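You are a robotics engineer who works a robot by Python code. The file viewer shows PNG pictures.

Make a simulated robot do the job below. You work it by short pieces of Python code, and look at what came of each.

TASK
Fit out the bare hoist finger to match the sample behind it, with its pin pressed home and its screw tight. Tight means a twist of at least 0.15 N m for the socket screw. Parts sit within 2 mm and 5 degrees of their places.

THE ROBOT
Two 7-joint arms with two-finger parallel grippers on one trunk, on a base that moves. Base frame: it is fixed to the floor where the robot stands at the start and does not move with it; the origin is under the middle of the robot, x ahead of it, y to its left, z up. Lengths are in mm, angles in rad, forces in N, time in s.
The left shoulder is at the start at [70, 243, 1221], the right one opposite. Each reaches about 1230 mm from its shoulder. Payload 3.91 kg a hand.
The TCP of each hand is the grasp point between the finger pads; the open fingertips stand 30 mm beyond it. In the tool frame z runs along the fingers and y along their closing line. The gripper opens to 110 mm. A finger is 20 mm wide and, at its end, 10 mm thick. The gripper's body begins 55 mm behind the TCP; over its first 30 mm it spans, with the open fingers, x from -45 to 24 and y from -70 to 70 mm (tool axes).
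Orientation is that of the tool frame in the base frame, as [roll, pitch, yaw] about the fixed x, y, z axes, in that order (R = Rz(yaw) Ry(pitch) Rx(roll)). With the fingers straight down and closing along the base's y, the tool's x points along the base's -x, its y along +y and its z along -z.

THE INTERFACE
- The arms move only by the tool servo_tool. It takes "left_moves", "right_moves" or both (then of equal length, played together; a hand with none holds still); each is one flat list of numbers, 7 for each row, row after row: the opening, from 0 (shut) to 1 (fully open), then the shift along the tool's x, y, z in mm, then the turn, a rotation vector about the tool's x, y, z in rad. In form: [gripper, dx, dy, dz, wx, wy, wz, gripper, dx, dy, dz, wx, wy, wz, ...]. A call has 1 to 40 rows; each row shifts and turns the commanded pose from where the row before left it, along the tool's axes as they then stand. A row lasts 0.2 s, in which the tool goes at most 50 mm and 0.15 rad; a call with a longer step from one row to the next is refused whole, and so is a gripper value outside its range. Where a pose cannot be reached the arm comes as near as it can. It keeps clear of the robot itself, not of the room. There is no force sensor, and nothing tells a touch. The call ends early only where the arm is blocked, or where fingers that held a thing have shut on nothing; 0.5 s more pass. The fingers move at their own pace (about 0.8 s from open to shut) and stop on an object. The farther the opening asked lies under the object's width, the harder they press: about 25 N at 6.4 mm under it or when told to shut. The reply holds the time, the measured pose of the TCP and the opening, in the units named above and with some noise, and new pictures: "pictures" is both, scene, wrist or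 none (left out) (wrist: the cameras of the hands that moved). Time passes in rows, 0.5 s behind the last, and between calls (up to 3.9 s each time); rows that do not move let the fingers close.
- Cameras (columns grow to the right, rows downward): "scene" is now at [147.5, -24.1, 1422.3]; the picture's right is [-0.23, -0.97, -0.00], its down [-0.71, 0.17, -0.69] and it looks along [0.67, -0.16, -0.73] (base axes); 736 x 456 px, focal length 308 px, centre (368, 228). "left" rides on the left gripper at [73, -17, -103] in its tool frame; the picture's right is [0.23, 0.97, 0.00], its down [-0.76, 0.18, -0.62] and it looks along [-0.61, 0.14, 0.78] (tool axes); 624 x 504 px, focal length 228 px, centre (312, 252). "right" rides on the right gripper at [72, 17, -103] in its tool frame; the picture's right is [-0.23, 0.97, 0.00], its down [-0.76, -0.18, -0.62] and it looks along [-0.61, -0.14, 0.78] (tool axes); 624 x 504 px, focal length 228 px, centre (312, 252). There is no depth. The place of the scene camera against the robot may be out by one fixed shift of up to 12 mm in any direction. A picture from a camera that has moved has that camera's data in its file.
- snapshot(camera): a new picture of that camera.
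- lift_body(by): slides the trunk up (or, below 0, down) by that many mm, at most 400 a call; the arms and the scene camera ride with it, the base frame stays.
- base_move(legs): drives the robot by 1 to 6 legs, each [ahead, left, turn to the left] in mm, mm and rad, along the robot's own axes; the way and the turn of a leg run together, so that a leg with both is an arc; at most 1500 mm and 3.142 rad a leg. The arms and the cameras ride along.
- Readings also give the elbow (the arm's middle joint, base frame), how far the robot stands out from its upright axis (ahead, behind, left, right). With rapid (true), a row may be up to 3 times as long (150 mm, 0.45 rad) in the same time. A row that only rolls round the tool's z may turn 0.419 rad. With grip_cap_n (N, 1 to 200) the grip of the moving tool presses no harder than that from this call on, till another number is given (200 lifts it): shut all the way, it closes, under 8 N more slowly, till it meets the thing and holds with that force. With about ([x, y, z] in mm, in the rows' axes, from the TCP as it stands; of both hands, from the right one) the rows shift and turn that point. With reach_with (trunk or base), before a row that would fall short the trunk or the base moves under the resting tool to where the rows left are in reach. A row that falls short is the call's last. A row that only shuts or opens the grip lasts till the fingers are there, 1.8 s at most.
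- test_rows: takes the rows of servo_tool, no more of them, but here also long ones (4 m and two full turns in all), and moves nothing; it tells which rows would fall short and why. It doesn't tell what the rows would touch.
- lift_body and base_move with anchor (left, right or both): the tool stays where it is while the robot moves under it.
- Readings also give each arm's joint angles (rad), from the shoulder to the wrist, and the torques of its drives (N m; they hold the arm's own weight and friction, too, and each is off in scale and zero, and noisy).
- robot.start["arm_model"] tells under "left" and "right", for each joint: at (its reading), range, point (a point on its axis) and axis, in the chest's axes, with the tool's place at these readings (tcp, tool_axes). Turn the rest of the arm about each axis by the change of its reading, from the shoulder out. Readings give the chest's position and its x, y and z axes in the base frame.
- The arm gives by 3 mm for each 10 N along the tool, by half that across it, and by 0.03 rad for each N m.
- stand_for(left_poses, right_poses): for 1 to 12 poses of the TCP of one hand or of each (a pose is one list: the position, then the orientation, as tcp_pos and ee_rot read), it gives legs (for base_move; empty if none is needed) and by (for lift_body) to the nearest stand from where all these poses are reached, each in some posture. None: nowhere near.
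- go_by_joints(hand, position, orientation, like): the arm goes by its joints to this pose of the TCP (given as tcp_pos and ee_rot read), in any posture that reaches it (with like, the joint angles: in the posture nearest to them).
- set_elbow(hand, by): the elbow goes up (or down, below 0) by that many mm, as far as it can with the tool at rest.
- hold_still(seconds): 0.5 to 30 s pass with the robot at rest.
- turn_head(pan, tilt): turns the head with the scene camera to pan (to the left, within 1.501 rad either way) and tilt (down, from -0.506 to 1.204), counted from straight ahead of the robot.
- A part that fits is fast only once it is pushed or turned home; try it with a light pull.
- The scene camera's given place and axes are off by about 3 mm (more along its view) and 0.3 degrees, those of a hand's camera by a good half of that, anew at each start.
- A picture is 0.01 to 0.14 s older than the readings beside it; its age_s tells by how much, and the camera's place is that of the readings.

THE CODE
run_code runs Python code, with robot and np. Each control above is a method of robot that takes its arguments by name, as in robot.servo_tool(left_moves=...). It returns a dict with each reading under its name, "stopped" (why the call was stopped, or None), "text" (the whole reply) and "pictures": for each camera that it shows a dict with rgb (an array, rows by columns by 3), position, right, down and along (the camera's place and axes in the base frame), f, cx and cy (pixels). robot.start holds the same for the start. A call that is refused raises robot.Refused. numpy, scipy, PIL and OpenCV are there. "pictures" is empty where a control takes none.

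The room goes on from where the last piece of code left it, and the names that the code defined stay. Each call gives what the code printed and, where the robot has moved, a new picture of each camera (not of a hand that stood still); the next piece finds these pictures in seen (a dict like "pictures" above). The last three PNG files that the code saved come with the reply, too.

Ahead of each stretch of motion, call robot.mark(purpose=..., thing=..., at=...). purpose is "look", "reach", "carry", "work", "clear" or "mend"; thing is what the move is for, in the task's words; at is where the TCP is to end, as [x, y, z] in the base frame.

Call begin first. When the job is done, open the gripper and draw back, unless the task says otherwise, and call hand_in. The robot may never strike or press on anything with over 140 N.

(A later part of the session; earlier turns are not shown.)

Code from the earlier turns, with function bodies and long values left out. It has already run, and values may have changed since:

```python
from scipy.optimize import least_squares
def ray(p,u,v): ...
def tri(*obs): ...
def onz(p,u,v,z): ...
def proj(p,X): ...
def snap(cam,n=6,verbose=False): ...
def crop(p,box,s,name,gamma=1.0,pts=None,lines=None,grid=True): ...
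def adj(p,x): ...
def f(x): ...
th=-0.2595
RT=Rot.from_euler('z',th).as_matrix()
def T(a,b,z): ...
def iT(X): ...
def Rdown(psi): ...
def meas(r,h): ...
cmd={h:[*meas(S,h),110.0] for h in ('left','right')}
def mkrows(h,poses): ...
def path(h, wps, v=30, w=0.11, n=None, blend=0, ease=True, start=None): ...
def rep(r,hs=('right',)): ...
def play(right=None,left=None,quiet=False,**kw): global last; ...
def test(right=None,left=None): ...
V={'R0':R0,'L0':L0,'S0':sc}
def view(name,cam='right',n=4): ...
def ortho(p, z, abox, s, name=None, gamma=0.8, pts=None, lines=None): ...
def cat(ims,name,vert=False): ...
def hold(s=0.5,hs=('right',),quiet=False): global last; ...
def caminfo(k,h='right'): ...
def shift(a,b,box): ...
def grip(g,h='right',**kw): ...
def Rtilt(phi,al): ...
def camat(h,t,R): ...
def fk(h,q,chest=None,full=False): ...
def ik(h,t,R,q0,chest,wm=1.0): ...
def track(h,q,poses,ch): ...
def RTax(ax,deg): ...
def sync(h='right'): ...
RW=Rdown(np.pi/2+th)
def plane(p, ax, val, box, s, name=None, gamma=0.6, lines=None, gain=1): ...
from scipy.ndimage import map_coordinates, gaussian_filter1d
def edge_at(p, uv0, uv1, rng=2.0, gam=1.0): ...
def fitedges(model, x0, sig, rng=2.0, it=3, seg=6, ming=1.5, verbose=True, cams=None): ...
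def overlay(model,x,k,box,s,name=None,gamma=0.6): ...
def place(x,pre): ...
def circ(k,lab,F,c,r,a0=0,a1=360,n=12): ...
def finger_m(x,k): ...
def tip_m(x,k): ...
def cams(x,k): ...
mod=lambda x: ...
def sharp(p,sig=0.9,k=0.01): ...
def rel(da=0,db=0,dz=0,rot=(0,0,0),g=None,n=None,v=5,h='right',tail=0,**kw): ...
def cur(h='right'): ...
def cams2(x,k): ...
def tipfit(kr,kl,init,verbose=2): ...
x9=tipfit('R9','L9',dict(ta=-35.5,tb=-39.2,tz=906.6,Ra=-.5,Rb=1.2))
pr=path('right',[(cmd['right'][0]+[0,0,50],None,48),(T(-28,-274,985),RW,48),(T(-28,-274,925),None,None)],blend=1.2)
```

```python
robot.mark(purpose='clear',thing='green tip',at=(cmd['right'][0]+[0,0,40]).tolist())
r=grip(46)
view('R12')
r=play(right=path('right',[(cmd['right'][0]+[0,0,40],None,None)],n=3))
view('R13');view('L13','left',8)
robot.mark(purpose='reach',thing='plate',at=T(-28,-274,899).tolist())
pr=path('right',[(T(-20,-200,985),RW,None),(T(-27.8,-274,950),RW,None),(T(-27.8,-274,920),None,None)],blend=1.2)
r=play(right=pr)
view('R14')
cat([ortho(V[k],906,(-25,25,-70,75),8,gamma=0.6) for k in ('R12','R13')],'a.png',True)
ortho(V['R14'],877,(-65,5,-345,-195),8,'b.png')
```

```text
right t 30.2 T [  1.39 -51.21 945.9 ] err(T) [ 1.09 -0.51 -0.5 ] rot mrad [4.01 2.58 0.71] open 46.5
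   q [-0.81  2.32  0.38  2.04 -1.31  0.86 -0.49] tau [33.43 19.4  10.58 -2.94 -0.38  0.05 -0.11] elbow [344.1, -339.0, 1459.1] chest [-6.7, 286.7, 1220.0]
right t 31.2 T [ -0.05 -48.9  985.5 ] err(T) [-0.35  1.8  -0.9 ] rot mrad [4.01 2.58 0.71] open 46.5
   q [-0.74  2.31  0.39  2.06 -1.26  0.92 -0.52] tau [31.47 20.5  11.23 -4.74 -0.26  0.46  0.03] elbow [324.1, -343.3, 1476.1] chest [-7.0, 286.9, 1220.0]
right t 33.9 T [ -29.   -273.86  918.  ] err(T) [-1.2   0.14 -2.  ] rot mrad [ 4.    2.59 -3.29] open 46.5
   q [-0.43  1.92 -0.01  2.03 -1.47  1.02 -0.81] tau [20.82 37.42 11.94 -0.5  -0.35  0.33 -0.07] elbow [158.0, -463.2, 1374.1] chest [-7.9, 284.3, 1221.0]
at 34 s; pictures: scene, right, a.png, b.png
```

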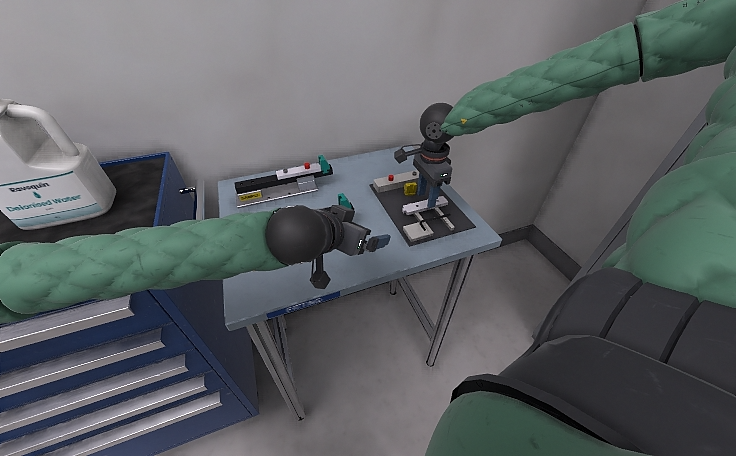

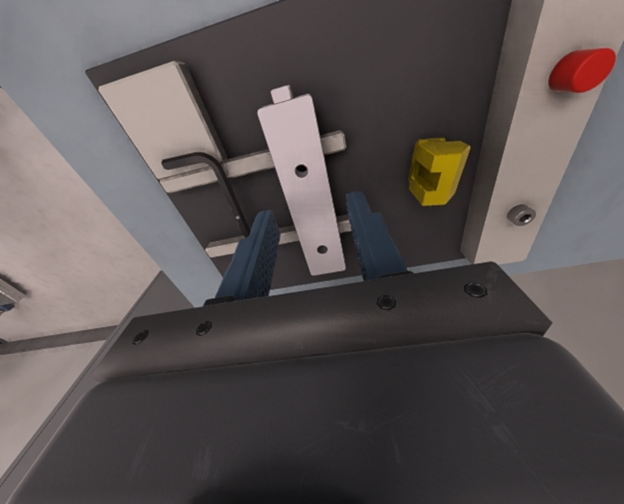

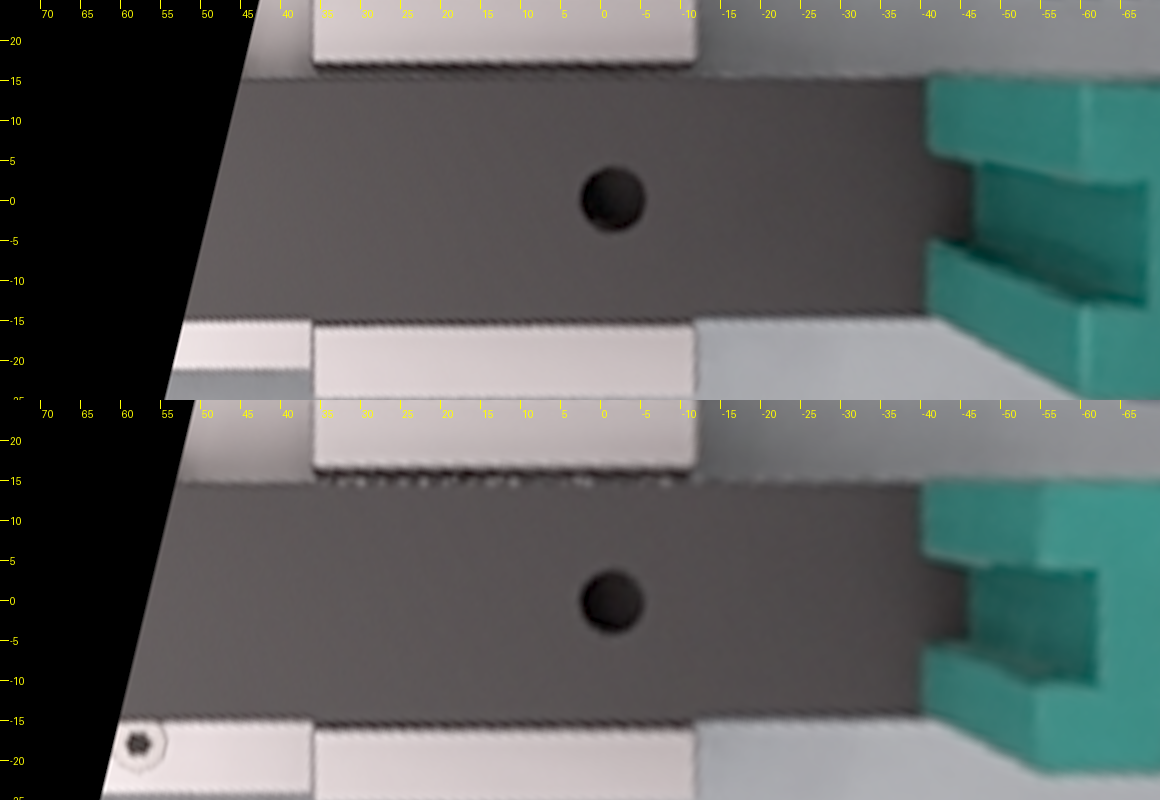

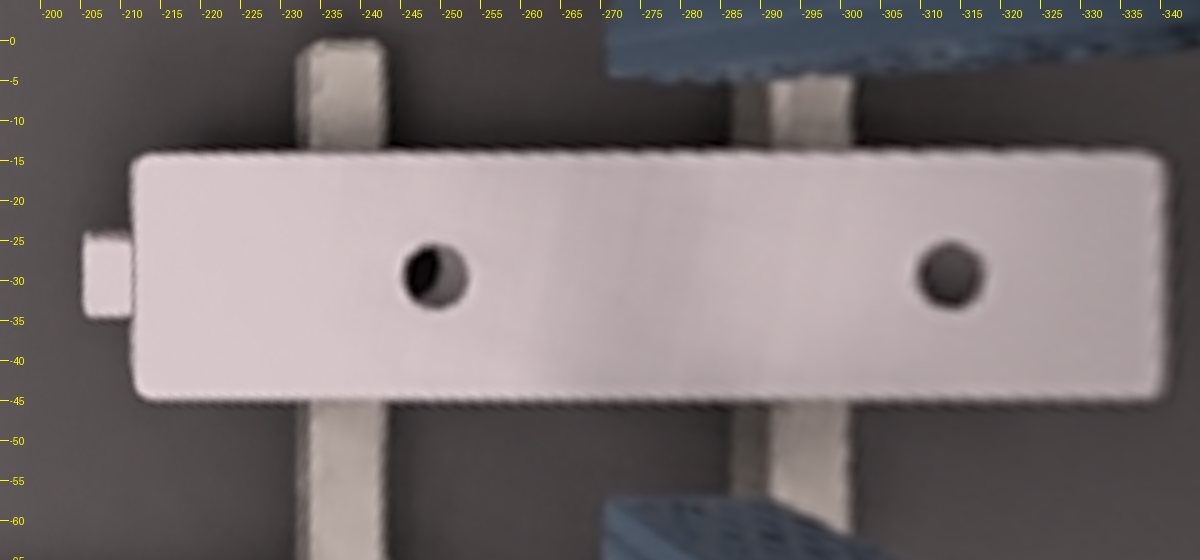

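```python
r=rel(-0.5,0,-19.5,g=42,n=3)
view('R15');view('L15','left',6)
cat([plane(V['L15'],'a',-45,(-345,-195,845,900),8,gain=1.3),ortho(V['R15'],877,(-65,5,-345,-195),8)],'a.png',True)
```

```text
right t 34.9 T [ -28.47 -273.51  899.  ] err(T) [-0.17  0.49 -1.5 ] rot mrad [ 4.    2.59 -3.29] open 43.3
   q [-0.5   1.92  0.02  2.01 -1.49  0.99 -0.8 ] tau [20.81 35.91 12.22  0.33 -0.22  0.49  0.16] elbow [164.2, -462.1, 1366.5] chest [-7.9, 284.4, 1221.0]
at 35 s; pictures: scene, right, a.png
```

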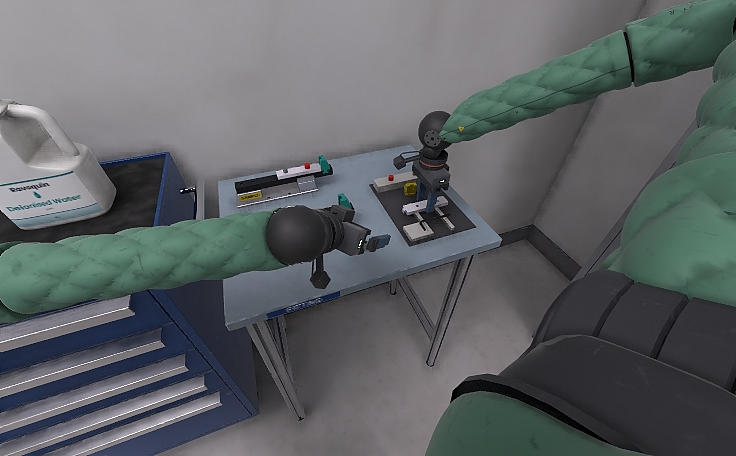

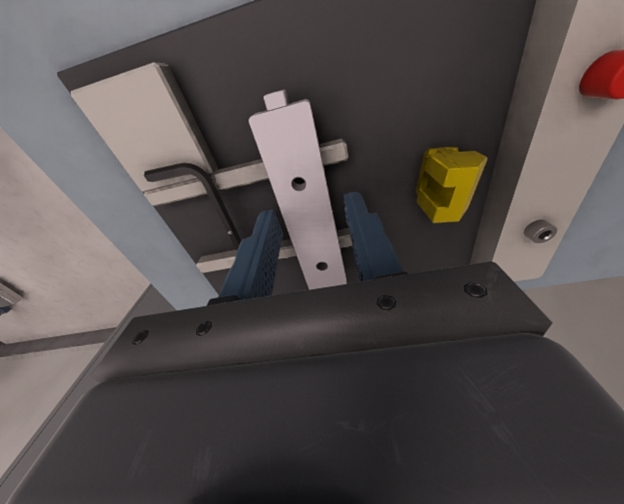

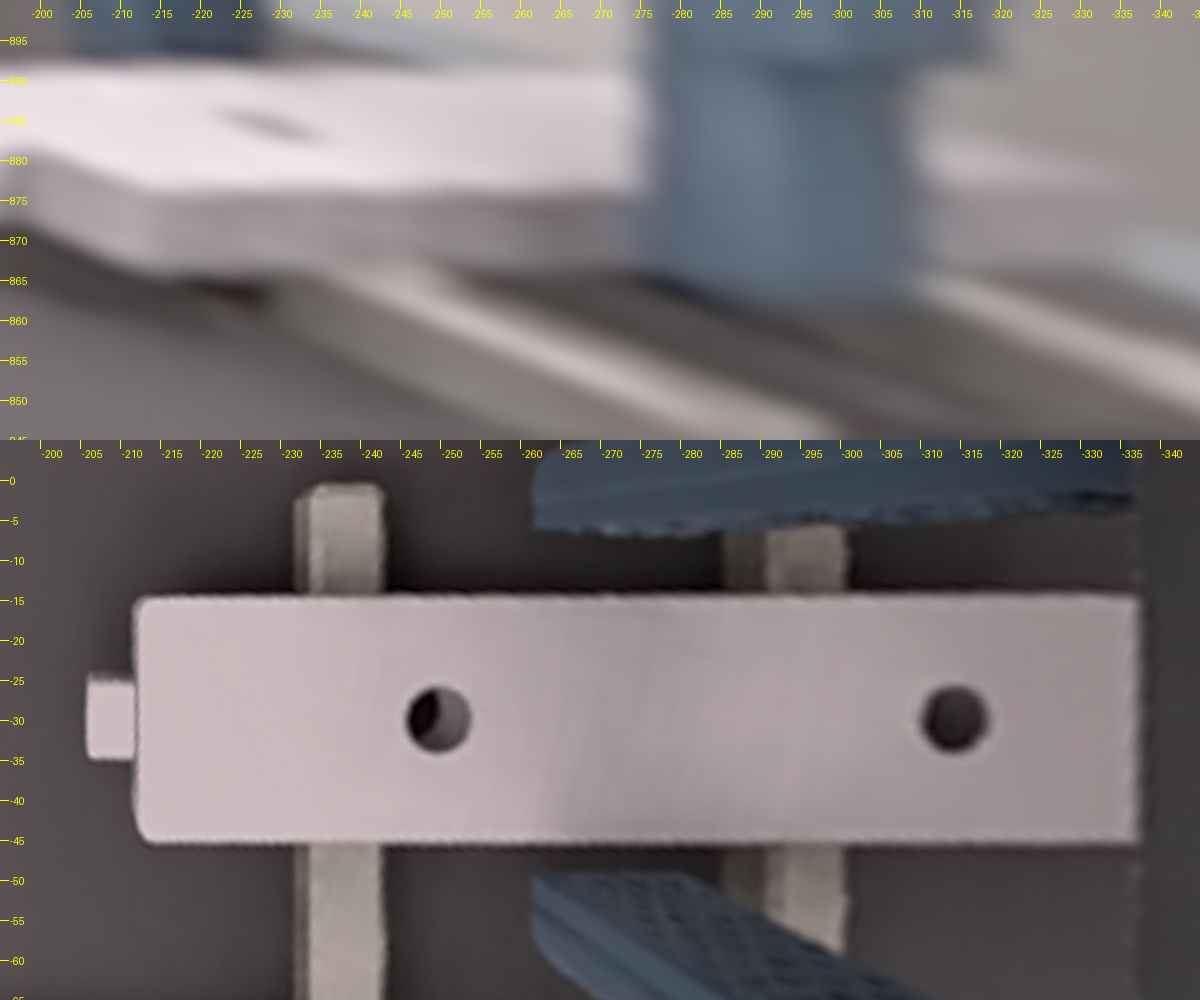

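```python
ps=path('right',[(cmd['right'][0]+RT@[-1.0,0,-2.0],None,None)],n=1)
r=play(right=ps+[(ps[0][0],ps[0][1],0)])
view('R16');view('L16','left',4)
cat([plane(V['L16'],'a',-45,(-345,-195,845,900),8,gain=1.3),ortho(V['R16'],877,(-65,5,-345,-195),8)],'a.png',True)
RW2=Rdown(-np.pi/2+th)
pr=path('right',[(T(-29,-274,965),RW,None),(T(5,-245,1005),RTax('z',-25)@RW,None),(T(35,-170,1005),RTax('z',-110)@RW,None),(T(30,-60,1005),RW2,None),(T(0,26,1000),RW2,None),(T(0,26,985),RW2,None)],blend=1.0,w=0.125)
print(len(pr),np.abs(mkrows('right',pr)).max(0));test(right=pr)
```

```text
right t 35.8 T [ -29.76 -274.89  897.5 ] err(T) [-0.46 -0.89 -1.  ] rot mrad [ 1.99 -3.6  -3.3 ] open 29.0
   q [-0.5   1.92  0.01  2.02 -1.5   0.98 -0.79] tau [19.89 38.64 12.14 -1.61 -0.16  0.42 -0.03] elbow [168.0, -461.6, 1368.0] chest [-8.0, 284.5, 1221.0]
33 [ 0.   26.81  9.7  26.32  0.    0.    0.12]
every row is in reach
at 36 s; pictures: scene, right, a.png
```

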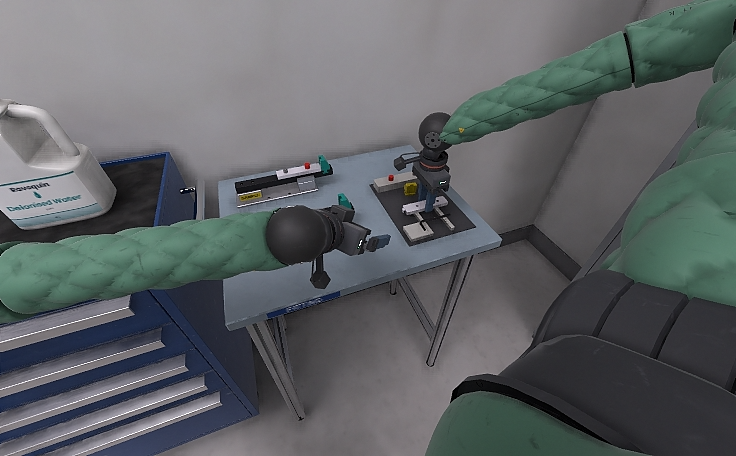

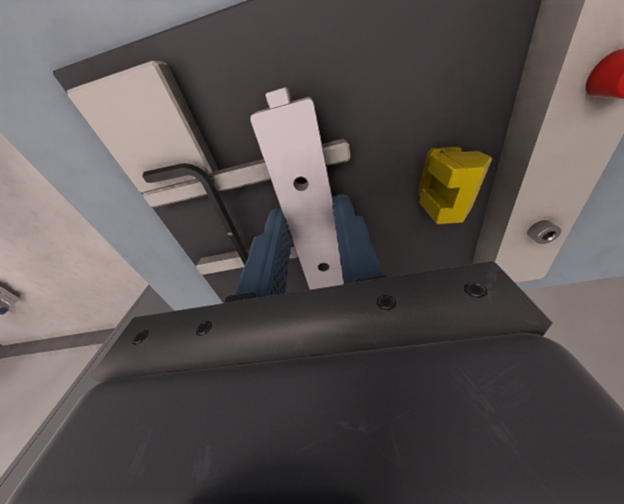

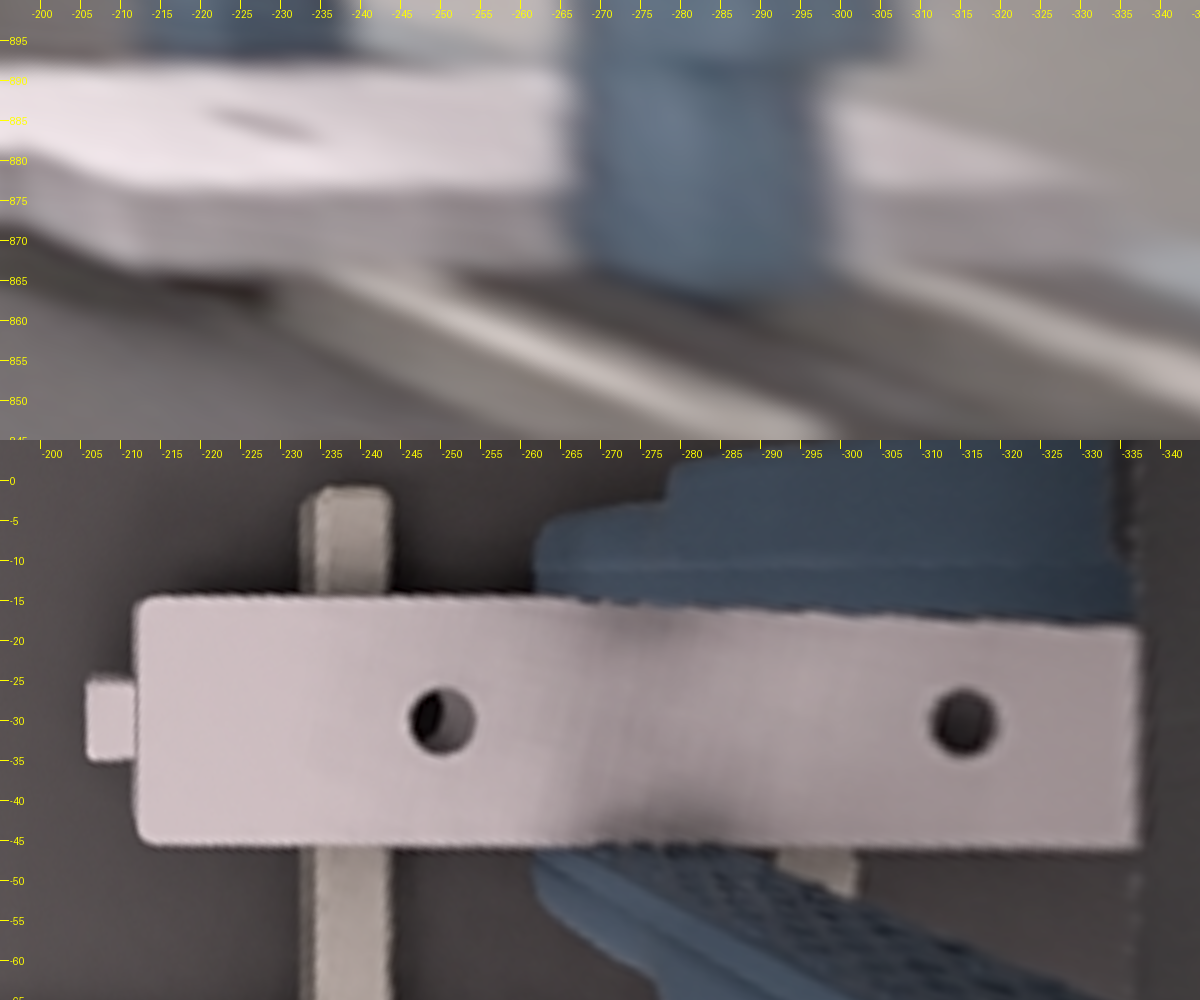

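```python
robot.mark(purpose='carry',thing='plate',at=T(0,25.5,937.5).tolist())
pr=path('right',[(T(-29,-274,945),RW,None),(T(0,-245,995),RTax('z',-25)@RW,None),(T(25,-130,1003),RTax('z',-105)@RW,None),(T(5,15,1000),RW2,None),(T(0,27,982),RW2,None)],blend=1.0,w=0.13,v=25)
print(len(pr));r=play(right=pr)
view('R17');view('L17','left',6)
print(shift('R16','R17',(285,170,316,198)),shift('R16','R17',(312,255,334,278)))
plane(V['L17'],'a',-15,(-75,100,895,985),7,'a.png',gain=1.3)
crop(V['R17'],(225,40,365,210),6,'b.png',0.7)
```

```text
29
right t 42.1 T [  0.22  28.77 982.1 ] err(T) [0.22 1.77 0.1 ] rot mrad [-2.   -1.59  0.3 ] open 29.0
   q [-0.83  2.42  0.5   2.04 -1.25  0.9   2.74] tau [35.75 14.62 10.6  -4.69 -0.27  0.17  0.05] elbow [379.5, -300.0, 1479.8] chest [-6.1, 287.3, 1221.5]
[ 0.33 -0.12] [ 0.09 -0.1 ]
at 42 s; pictures: scene, right, a.png, b.png
```

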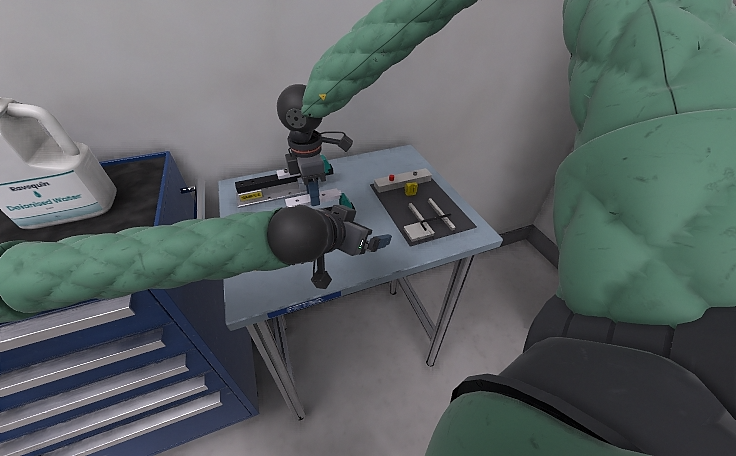

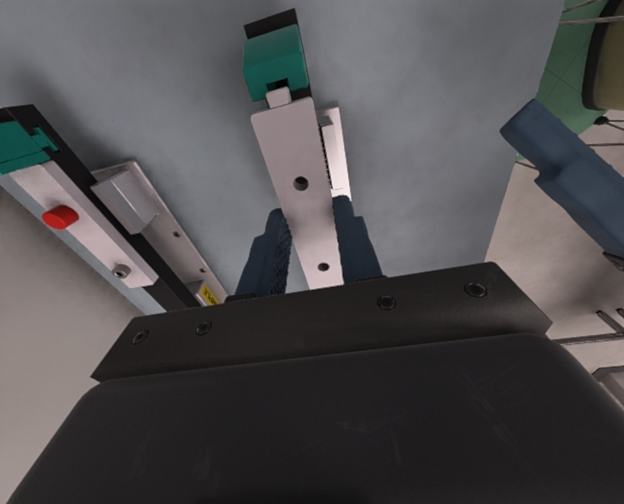

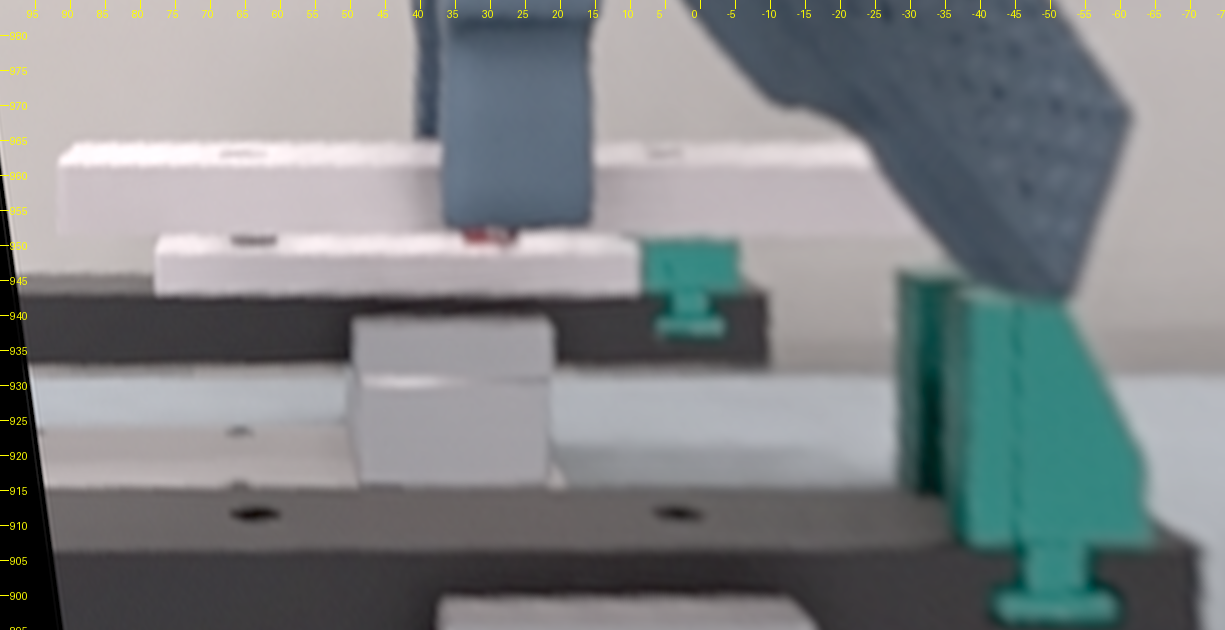

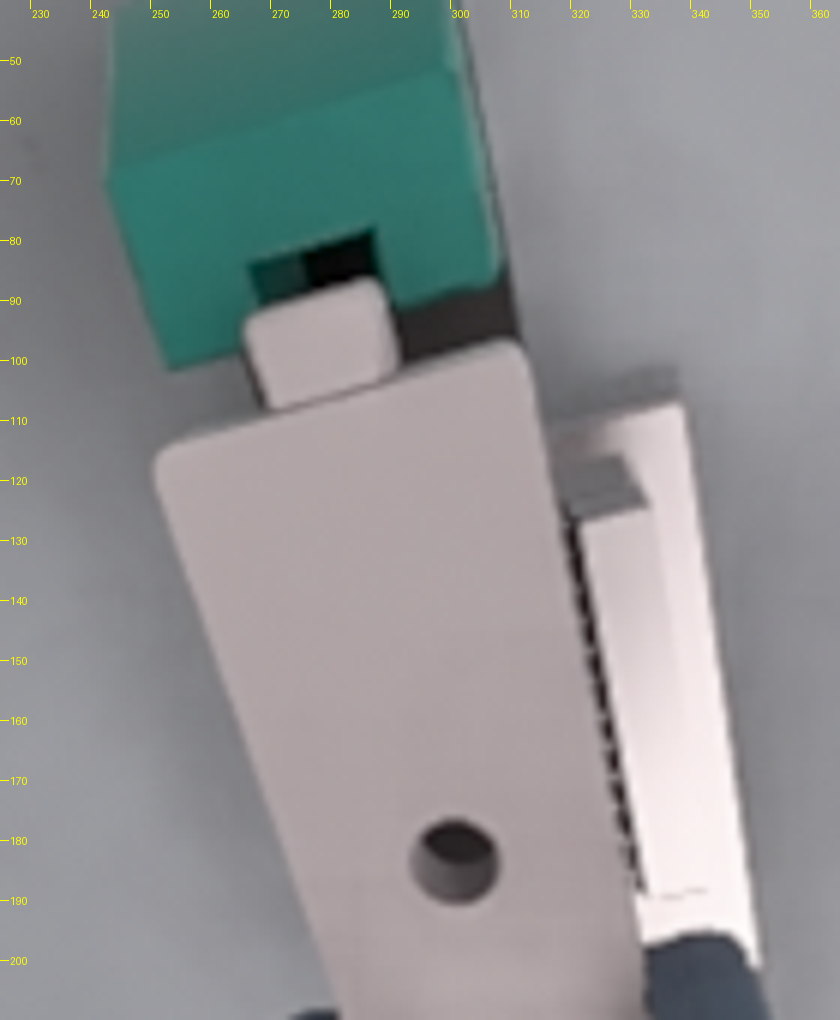

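```python
def plate_m(x,k):
    # origin: pin hole on the top face; +b towards the screw hole
    F=place(x,'p');w=x['pw']/2
    E=[(k,'pn',F(-w,-34,0),F(-w,8,0)),(k,'pf',F(w,-34,0),F(w,8,0)),(k,'pe1',F(-12,x['pe'],0),F(-7,x['pe'],0)),(k,'pe2',F(7,x['pe'],0),F(12,x['pe'],0))]
    E+=circ(k,'h1',F,(0,0,0),x['pr'])+circ(k,'h2',F,(0,64,0),x['pr'])
    return E
def tiptop_m(x,k):
    F=place(x,'g');w=x['gw']/2;g=x['gg']/2
    return [(k,'gf',F(w,-1,0),F(w,-12,0)),(k,'g1',F(7,0,0),F(13,0,0)),(k,'g2',F(-13,0,0),F(-7,0,0)),(k,'gb',F(-4,-x['gd'],0),F(4,-x['gd'],0)),(k,'gs1',F(g,-5.5,0),F(g,-3.8,0)),(k,'gs2',F(-g,-5.5,0),F(-g,-3.8,0))]
cat([ortho(V['R17'],z,(-25,25,-75,75),8,gamma=0.7) for z in (961.5,941)],'a.png',True)
xp=dict(pa=0.8,pb=3.5,pz=961.5,prz=0,pw=30.3,pe=-37.6,pr=4.1,ga=1,gb=-38,gz=941,gw=30,gg=10.6,gd=6.3,grz=0)
x17=fitedges(lambda x:plate_m(x,'R17')+tiptop_m(x,'R17'),xp,dict(pa=2,pb=2,pz=2,prz=20,pw=.5,pe=1,pr=.5,ga=2,gb=2,gg=1,gd=1,gw=.3,grz=20),verbose=2,rng=3)
ortho(V['R17'],916,(170,230,-75,100),7,'b.png',gamma=0.7)
```

```text
pa=0.14(0.04) pb=0.56(0.13) pz=962.48(0.22) prz=0.50(1.04) pw=30.48(0.08) pe=-37.77(0.35) pr=4.07(0.04) ga=1.79(0.13) gb=-36.76(0.98) gg=10.70(0.19) gd=6.03(0.97) gw=29.75(0.24) grz=14.85(16.54) | rms 0.29 n 65
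   R17.pn:-0.06/14 R17.pf:-0.05/14 R17.pe1:0.84/2 R17.pe2:-1.10/2 R17.h1:0.04/12 R17.h2:-0.02/12 R17.gf:0.08/4 R17.gb:-0.00/3 R17.gs1:0.08/1 R17.gs2:0.07/1
at 42 s; pictures: a.png, b.png
```

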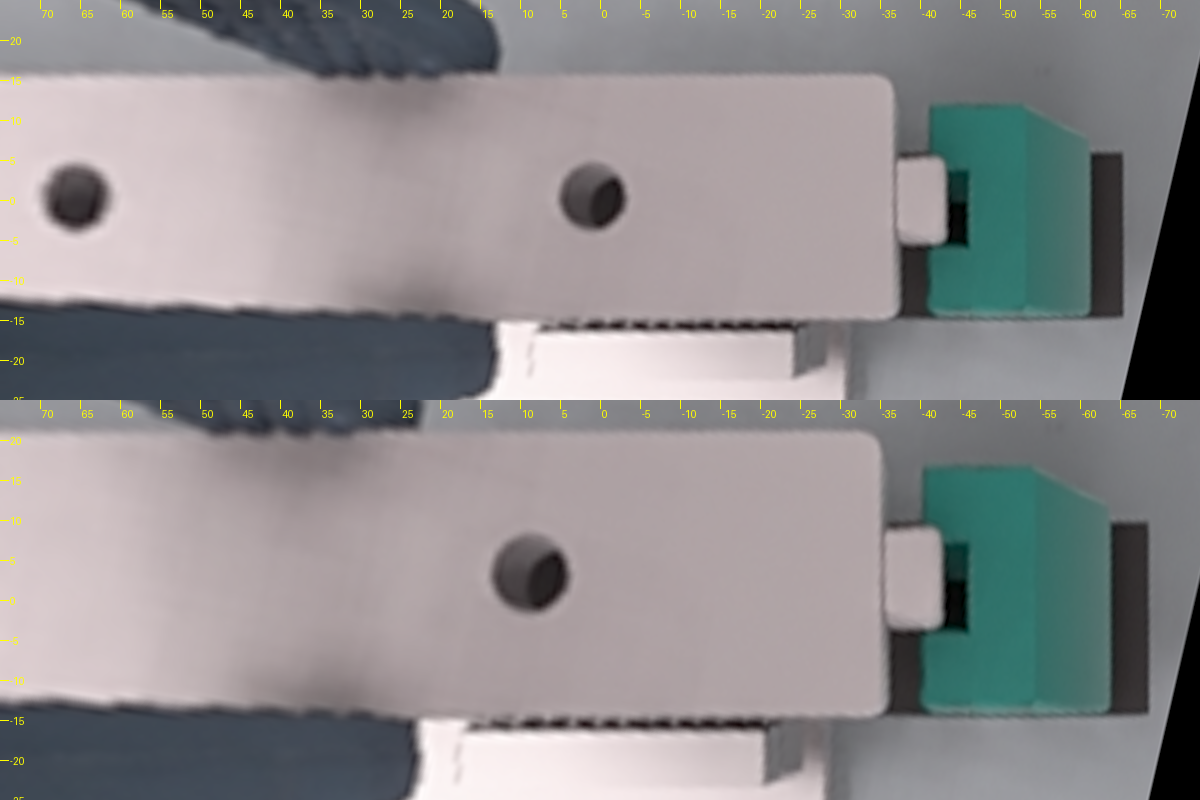

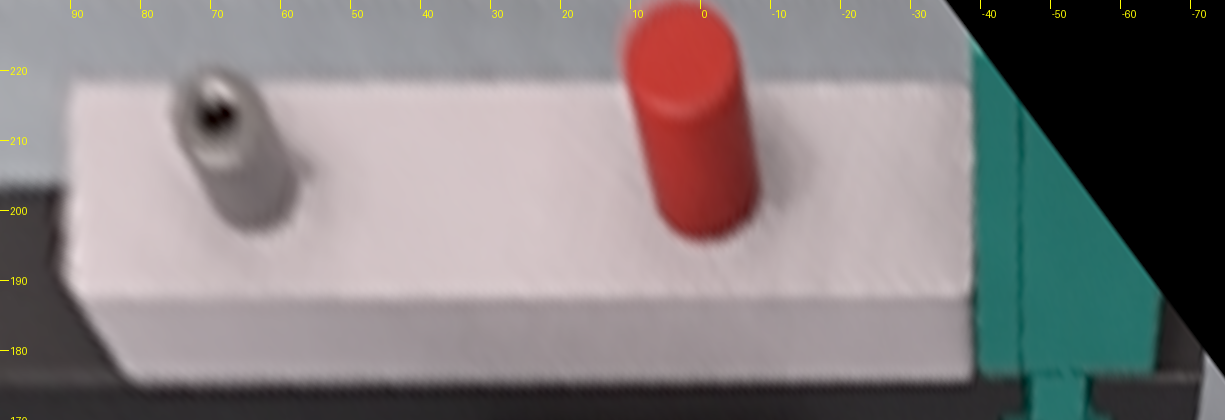

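```python
r=rel(1.5,0,-9,n=3)
view('R18')
def platefit(k,x,**kw):
    y=dict(x);y.update(pz=cur()[2]-19.6);y.update(kw)
    return fitedges(lambda x:plate_m(x,k)+tiptop_m(x,k),y,dict(pa=2,pb=2,pz=.5,prz=20,ga=2,gb=2,gg=1,gd=1,gz=1,grz=20),verbose=1,rng=3)
x18=platefit('R18',x17,pa=1.5,gb=-40.2,gw=29.6,gz=942)
cat([ortho(V['R18'],z,(-25,25,-75,75),8,gamma=0.7) for z in (x18['pz'],942)],'a.png',True)
```

```text
right t 43.1 T [  1.51  27.04 972.5 ] err(T) [ 0.01  0.04 -0.5 ] rot mrad [-2.    0.59  0.3 ] open 29.0
   q [-0.85  2.42  0.49  2.03 -1.26  0.89  2.74] tau [35.81 15.12 10.18 -4.14 -0.37  0.32 -0.29] elbow [383.4, -293.5, 1476.5] chest [-6.1, 287.1, 1221.4]
pa=1.11(0.03) pb=0.69(0.09) pz=952.88(0.13) prz=0.11(0.99) ga=0.12(0.21) gb=-40.52(0.07) gg=11.03(0.22) gd=5.61(0.09) gz=943.98(1.02) grz=8.57(5.39) | rms 0.17 n 69
at 43 s; pictures: scene, right, a.png
```

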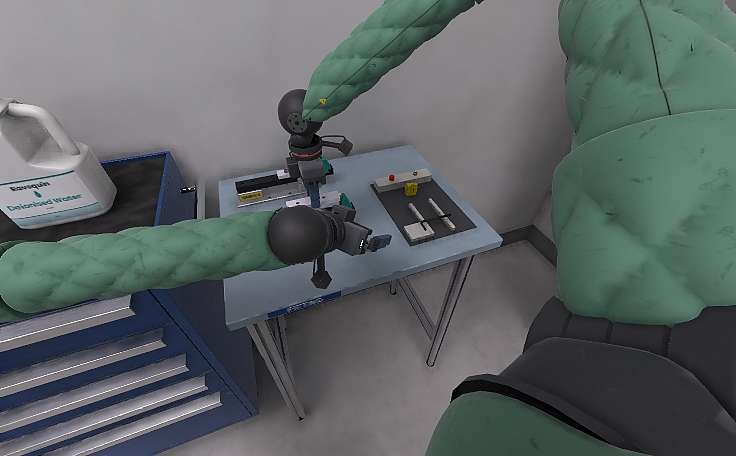

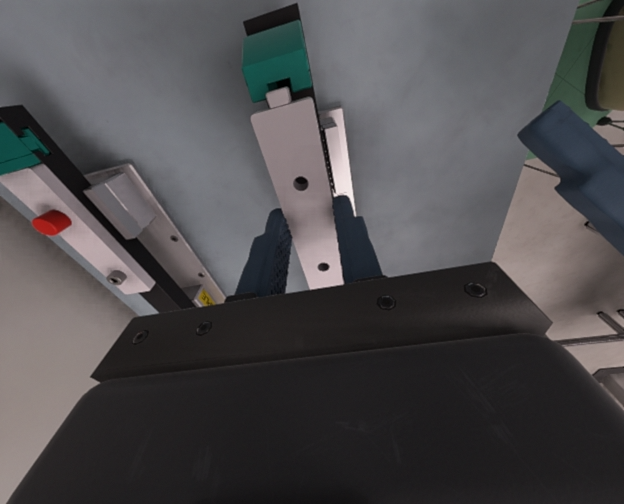

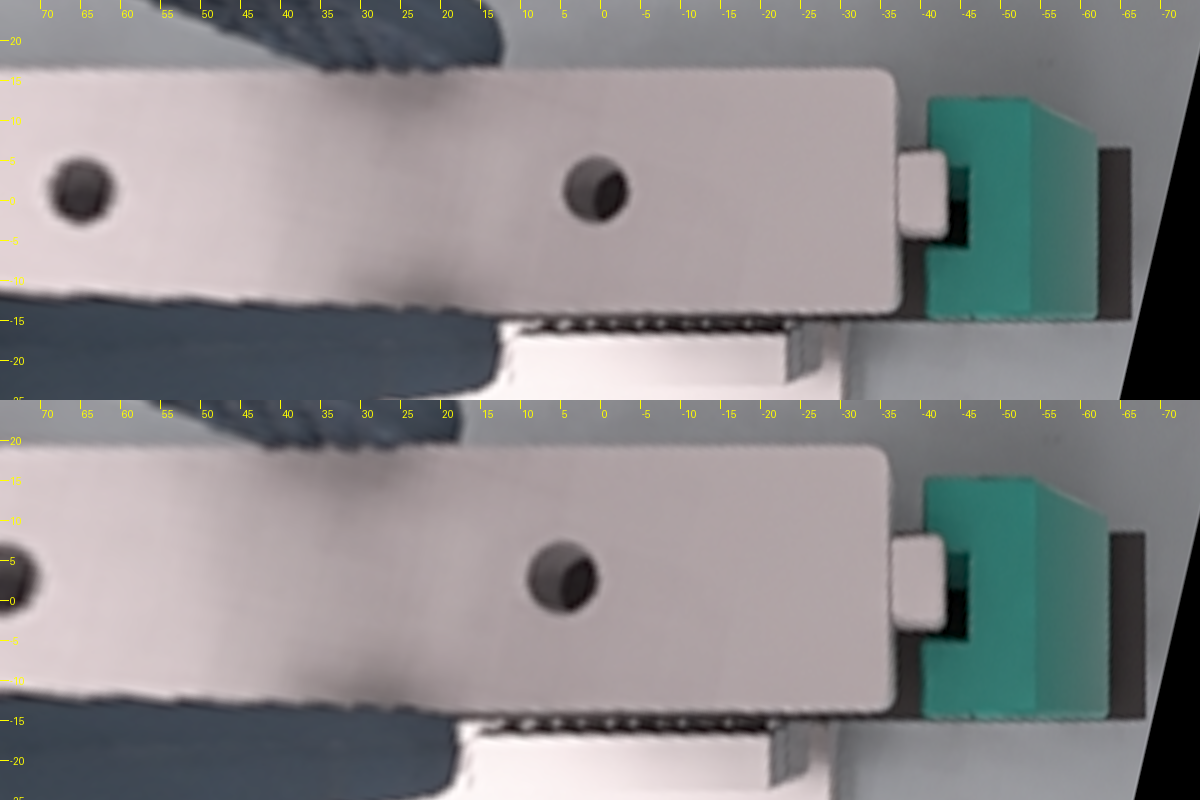

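```python
c=cmd['right'][0];Rc=cmd['right'][1]
ps=[(c+RT@np.array(d),Rc,0) for d in [(-.3,2.5,0),(-.6,4.2,-.5),(-.6,4.5,-3),(-.6,4.5,-9),(-.6,4.4,-16),(-.6,4.2,-23),(-.6,4,-29),(-.6,3.8,-32.5)]]
r=play(right=ps)
view('R19');view('L19','left',6)
x19=platefit('R19',x18,pa=cur()[0]-.3,pb=cur()[1]-26.5,gz=942)
cat([ortho(V['R19'],z,(-25,25,-75,75),8,gamma=0.7) for z in (x19['pz'],942,907)],'a.png',True)
plane(V['L19'],'a',-15,(-75,100,895,950),7,'b.png',gain=1.3)
```

```text
right t 44.9 T [  1.06  29.92 940.3 ] err(T) [ 0.16 -0.88 -0.2 ] rot mrad [-2.    0.59  0.3 ] open 29.0
   q [-0.89  2.45  0.48  2.02 -1.29  0.84  2.77] tau [37.68 13.98  9.77 -3.82 -0.31  0.25  0.  ] elbow [403.8, -286.3, 1461.8] chest [-5.9, 287.2, 1221.4]
pa=2.06(0.03) pb=4.20(0.06) pz=919.26(0.12) prz=0.11(0.97) ga=0.13(2.00) gb=-39.75(0.05) gg=11.03(1.00) gd=5.94(0.08) gz=942.02(1.00) grz=-6.40(3.39) | rms 0.15 n 66
at 45 s; pictures: scene, right, a.png, b.png
```

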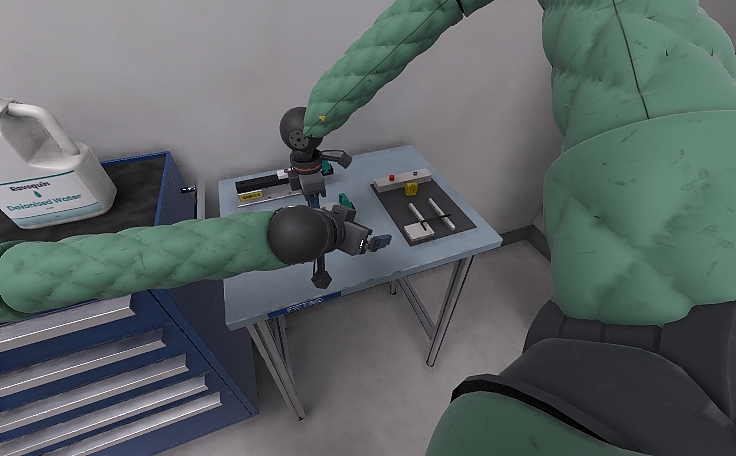

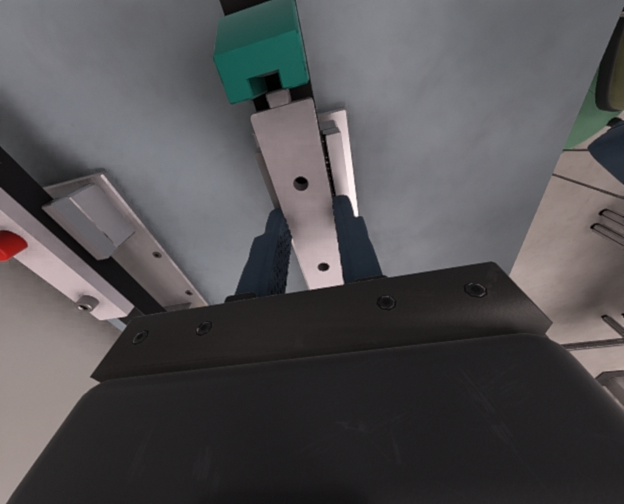

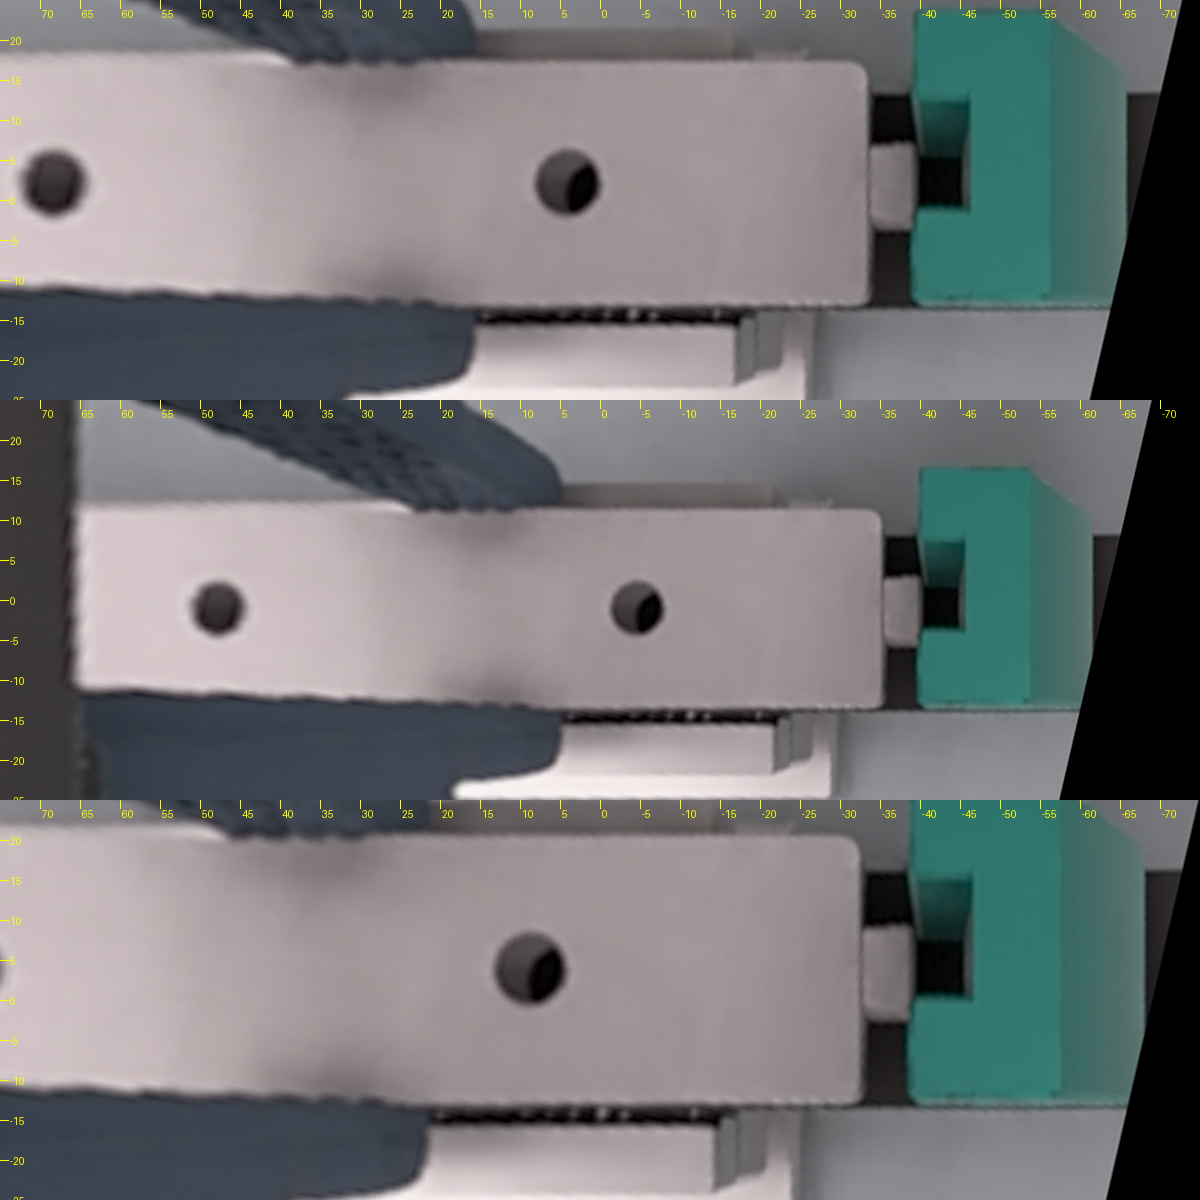

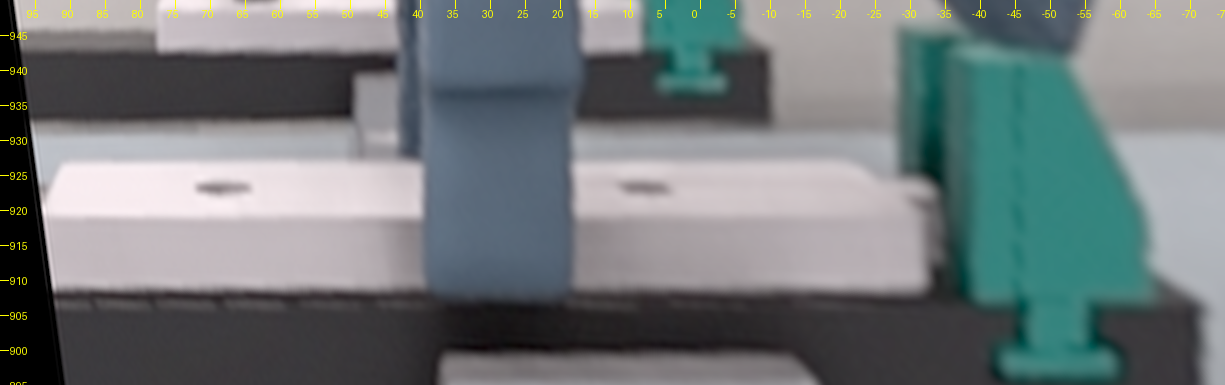

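```python
r=rel(-0.2,-4.8,-1.5,n=5)
view('R20');view('L20','left',8)
x20=platefit('R20',x19,pa=cur()[0]+.5,pb=cur()[1]-26,gz=942,ga=1.7)
cat([ortho(V['R20'],z,(-25,25,-75,75),8,gamma=0.7) for z in (x20['pz'],906.5)],'a.png',True)
cat([plane(V[k],'a',0,(-65,100,895,935),7,gain=1.3) for k in ('L17','L20')],'b.png',True)
```

```text
right t 46.2 T [  0.47  25.52 937.8 ] err(T) [-0.23 -0.48 -1.2 ] rot mrad [-2.    0.59  0.3 ] open 29.0
   q [-0.89  2.44  0.47  2.03 -1.3   0.83  2.76] tau [34.88 15.15 10.44 -3.36 -0.37  0.31 -0.22] elbow [400.6, -290.8, 1464.3] chest [-6.0, 287.2, 1221.4]
pa=1.51(0.03) pb=-0.40(0.07) pz=917.18(0.13) prz=1.74(0.97) ga=1.27(0.14) gb=-40.08(0.05) gg=11.05(0.14) gd=5.84(0.06) gz=942.81(0.48) grz=-2.16(3.31) | rms 0.18 n 74
at 46 s; pictures: scene, right, a.png, b.png
```

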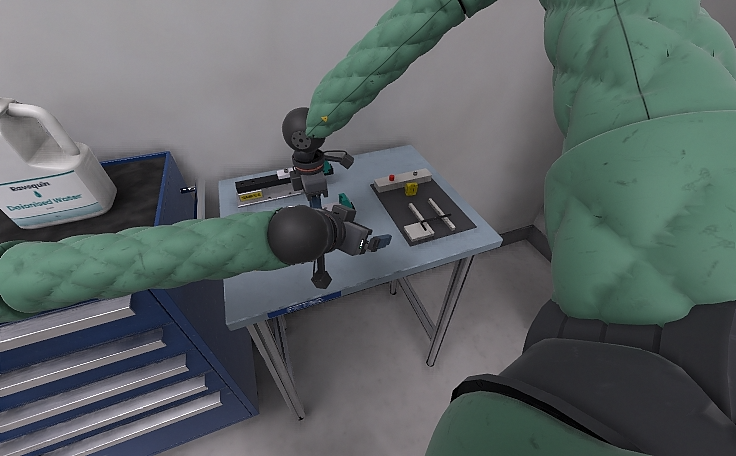

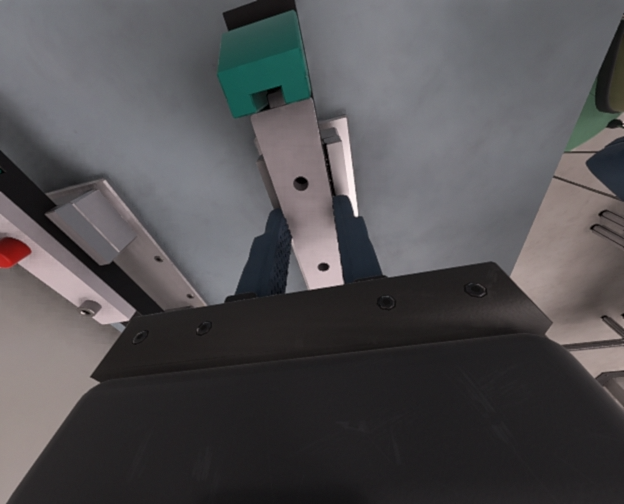

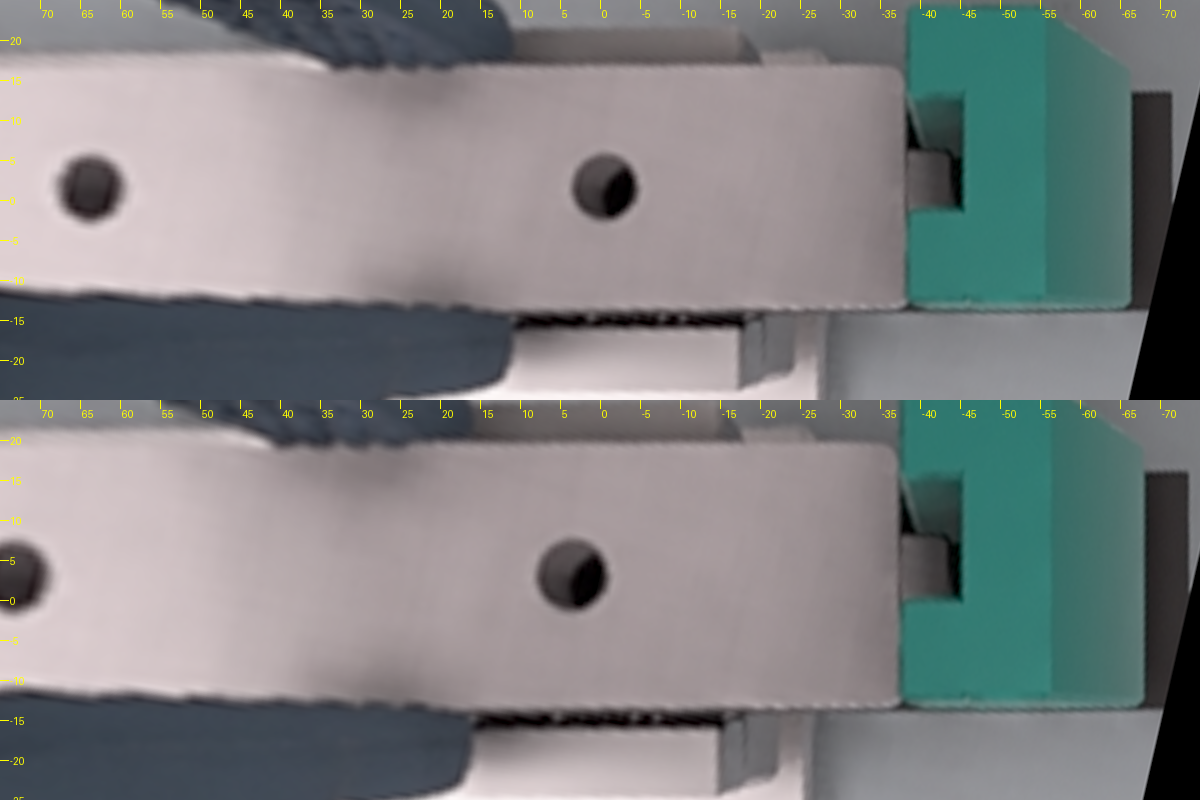

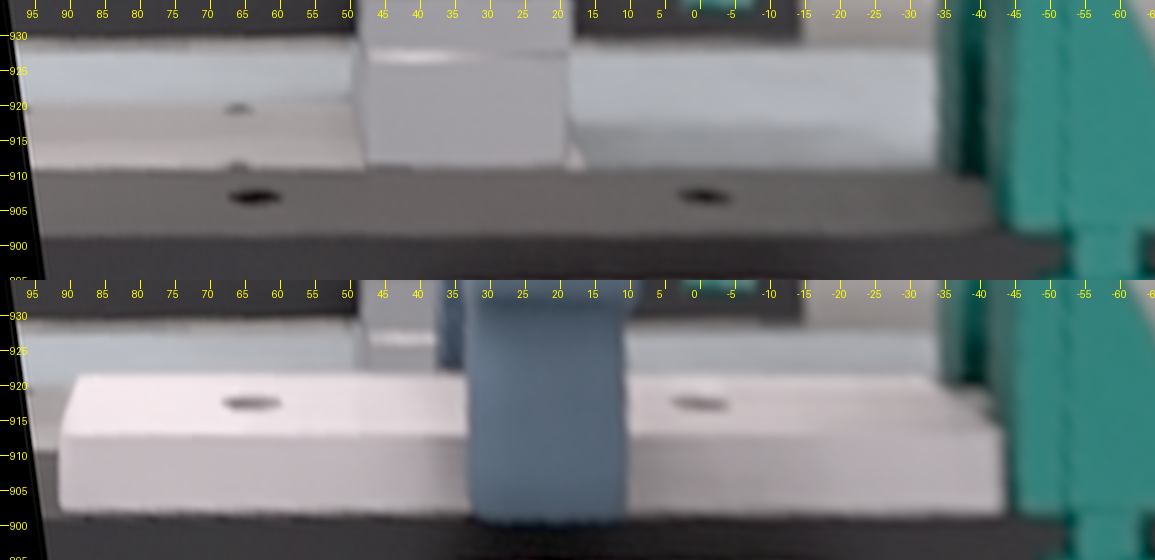

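```python
r=rel(-0.3,-0.7,-0.2,n=2)
view('R21');view('L21','left',8)
x21=platefit('R21',x20,gz=942.5)
def regL(k,ref='L17',boxes=((440,112,530,165),(560,90,610,150),(228,112,292,145))):
    # left view k as a camera that is consistent with the reference view (small turn and shift)
    uv=[];X=[]
    for bx,z in zip(boxes,(880,860,866)):
        c=np.array([(bx[0]+bx[2])/2,(bx[1]+bx[3])/2]);X.append(onz(V[ref],*c,z));uv.append(c+shift(ref,k,bx))
    f=lambda x:np.r_[((proj(adj(V[ref],x),np.array(X))-uv)/0.08).ravel(),x[:3]/1.0,x[3:]/0.001]
    x=least_squares(f,np.zeros(6),x_scale=[1]*3+[.001]*3).x
    q=adj(V[ref],x);q['rgb']=V[k]['rgb'];V[k+'r']=q;return q
def blob(p,X,rx=8,ry=2.6):
    u,v=proj(p,X);g=np.mean(p['rgb'],2)
    for _ in range(4):
        U,W=np.meshgrid(np.arange(-rx,rx+.01,.25),np.arange(-ry,ry+.01,.2));I=map_coordinates(g,[v+W-.5,u+U-.5],order=3)
        w=np.clip(np.percentile(I,60)-I,0,None);w=np.clip(w-0.25*w.max(),0,None);u+=(U*w).sum()/w.sum();v+=(W*w).sum()/w.sum()
    return u,v
def ona(p,u,v,a):
    o,d=ray(p,u,v);o=iT(o);d=d@RT;return o+d*(a-o[0])/d[0]
print([ona(V['L17'],*blob(V['L17'],T(0,b,907)),0) for b in (-1,63)])
for k in ('L20','L21'):
    q=regL(k);print(k,[ona(q,*blob(q,T(0,b,917.3)),0) for b in (-1,63)])
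cat([ortho(V['R21'],z,(-25,25,-78,72),8,gamma=0.7) for z in (x21['pz'],906.5)],'a.png',True)
```

```text
right t 46.9 T [  0.24  24.43 937.8 ] err(T) [-0.16 -0.87 -1.  ] rot mrad [-2.    0.59  0.3 ] open 29.0
   q [-0.89  2.44  0.47  2.03 -1.3   0.83  2.76] tau [35.48 13.14  9.62 -3.98 -0.22  0.27 -0.01] elbow [398.1, -291.2, 1462.4] chest [-6.1, 287.2, 1221.5]
pa=0.60(0.05) pb=-2.31(0.25) pz=917.67(0.27) prz=-1.10(1.15) ga=1.12(0.32) gb=-40.96(0.10) gg=11.63(0.44) gd=5.86(0.08) gz=942.68(0.96) grz=0.94(3.18) | rms 0.49 n 66
[array([  0.  ,  -0.68, 906.89]), array([  0.  ,  63.54, 906.81])]
L20 [array([  0.  ,   0.29, 917.55]), array([  0.  ,  64.58, 917.64])]
L21 [array([  0.  ,  -1.58, 917.3 ]), array([  0.  ,  62.97, 917.36])]
at 47 s; pictures: scene, a.png
```

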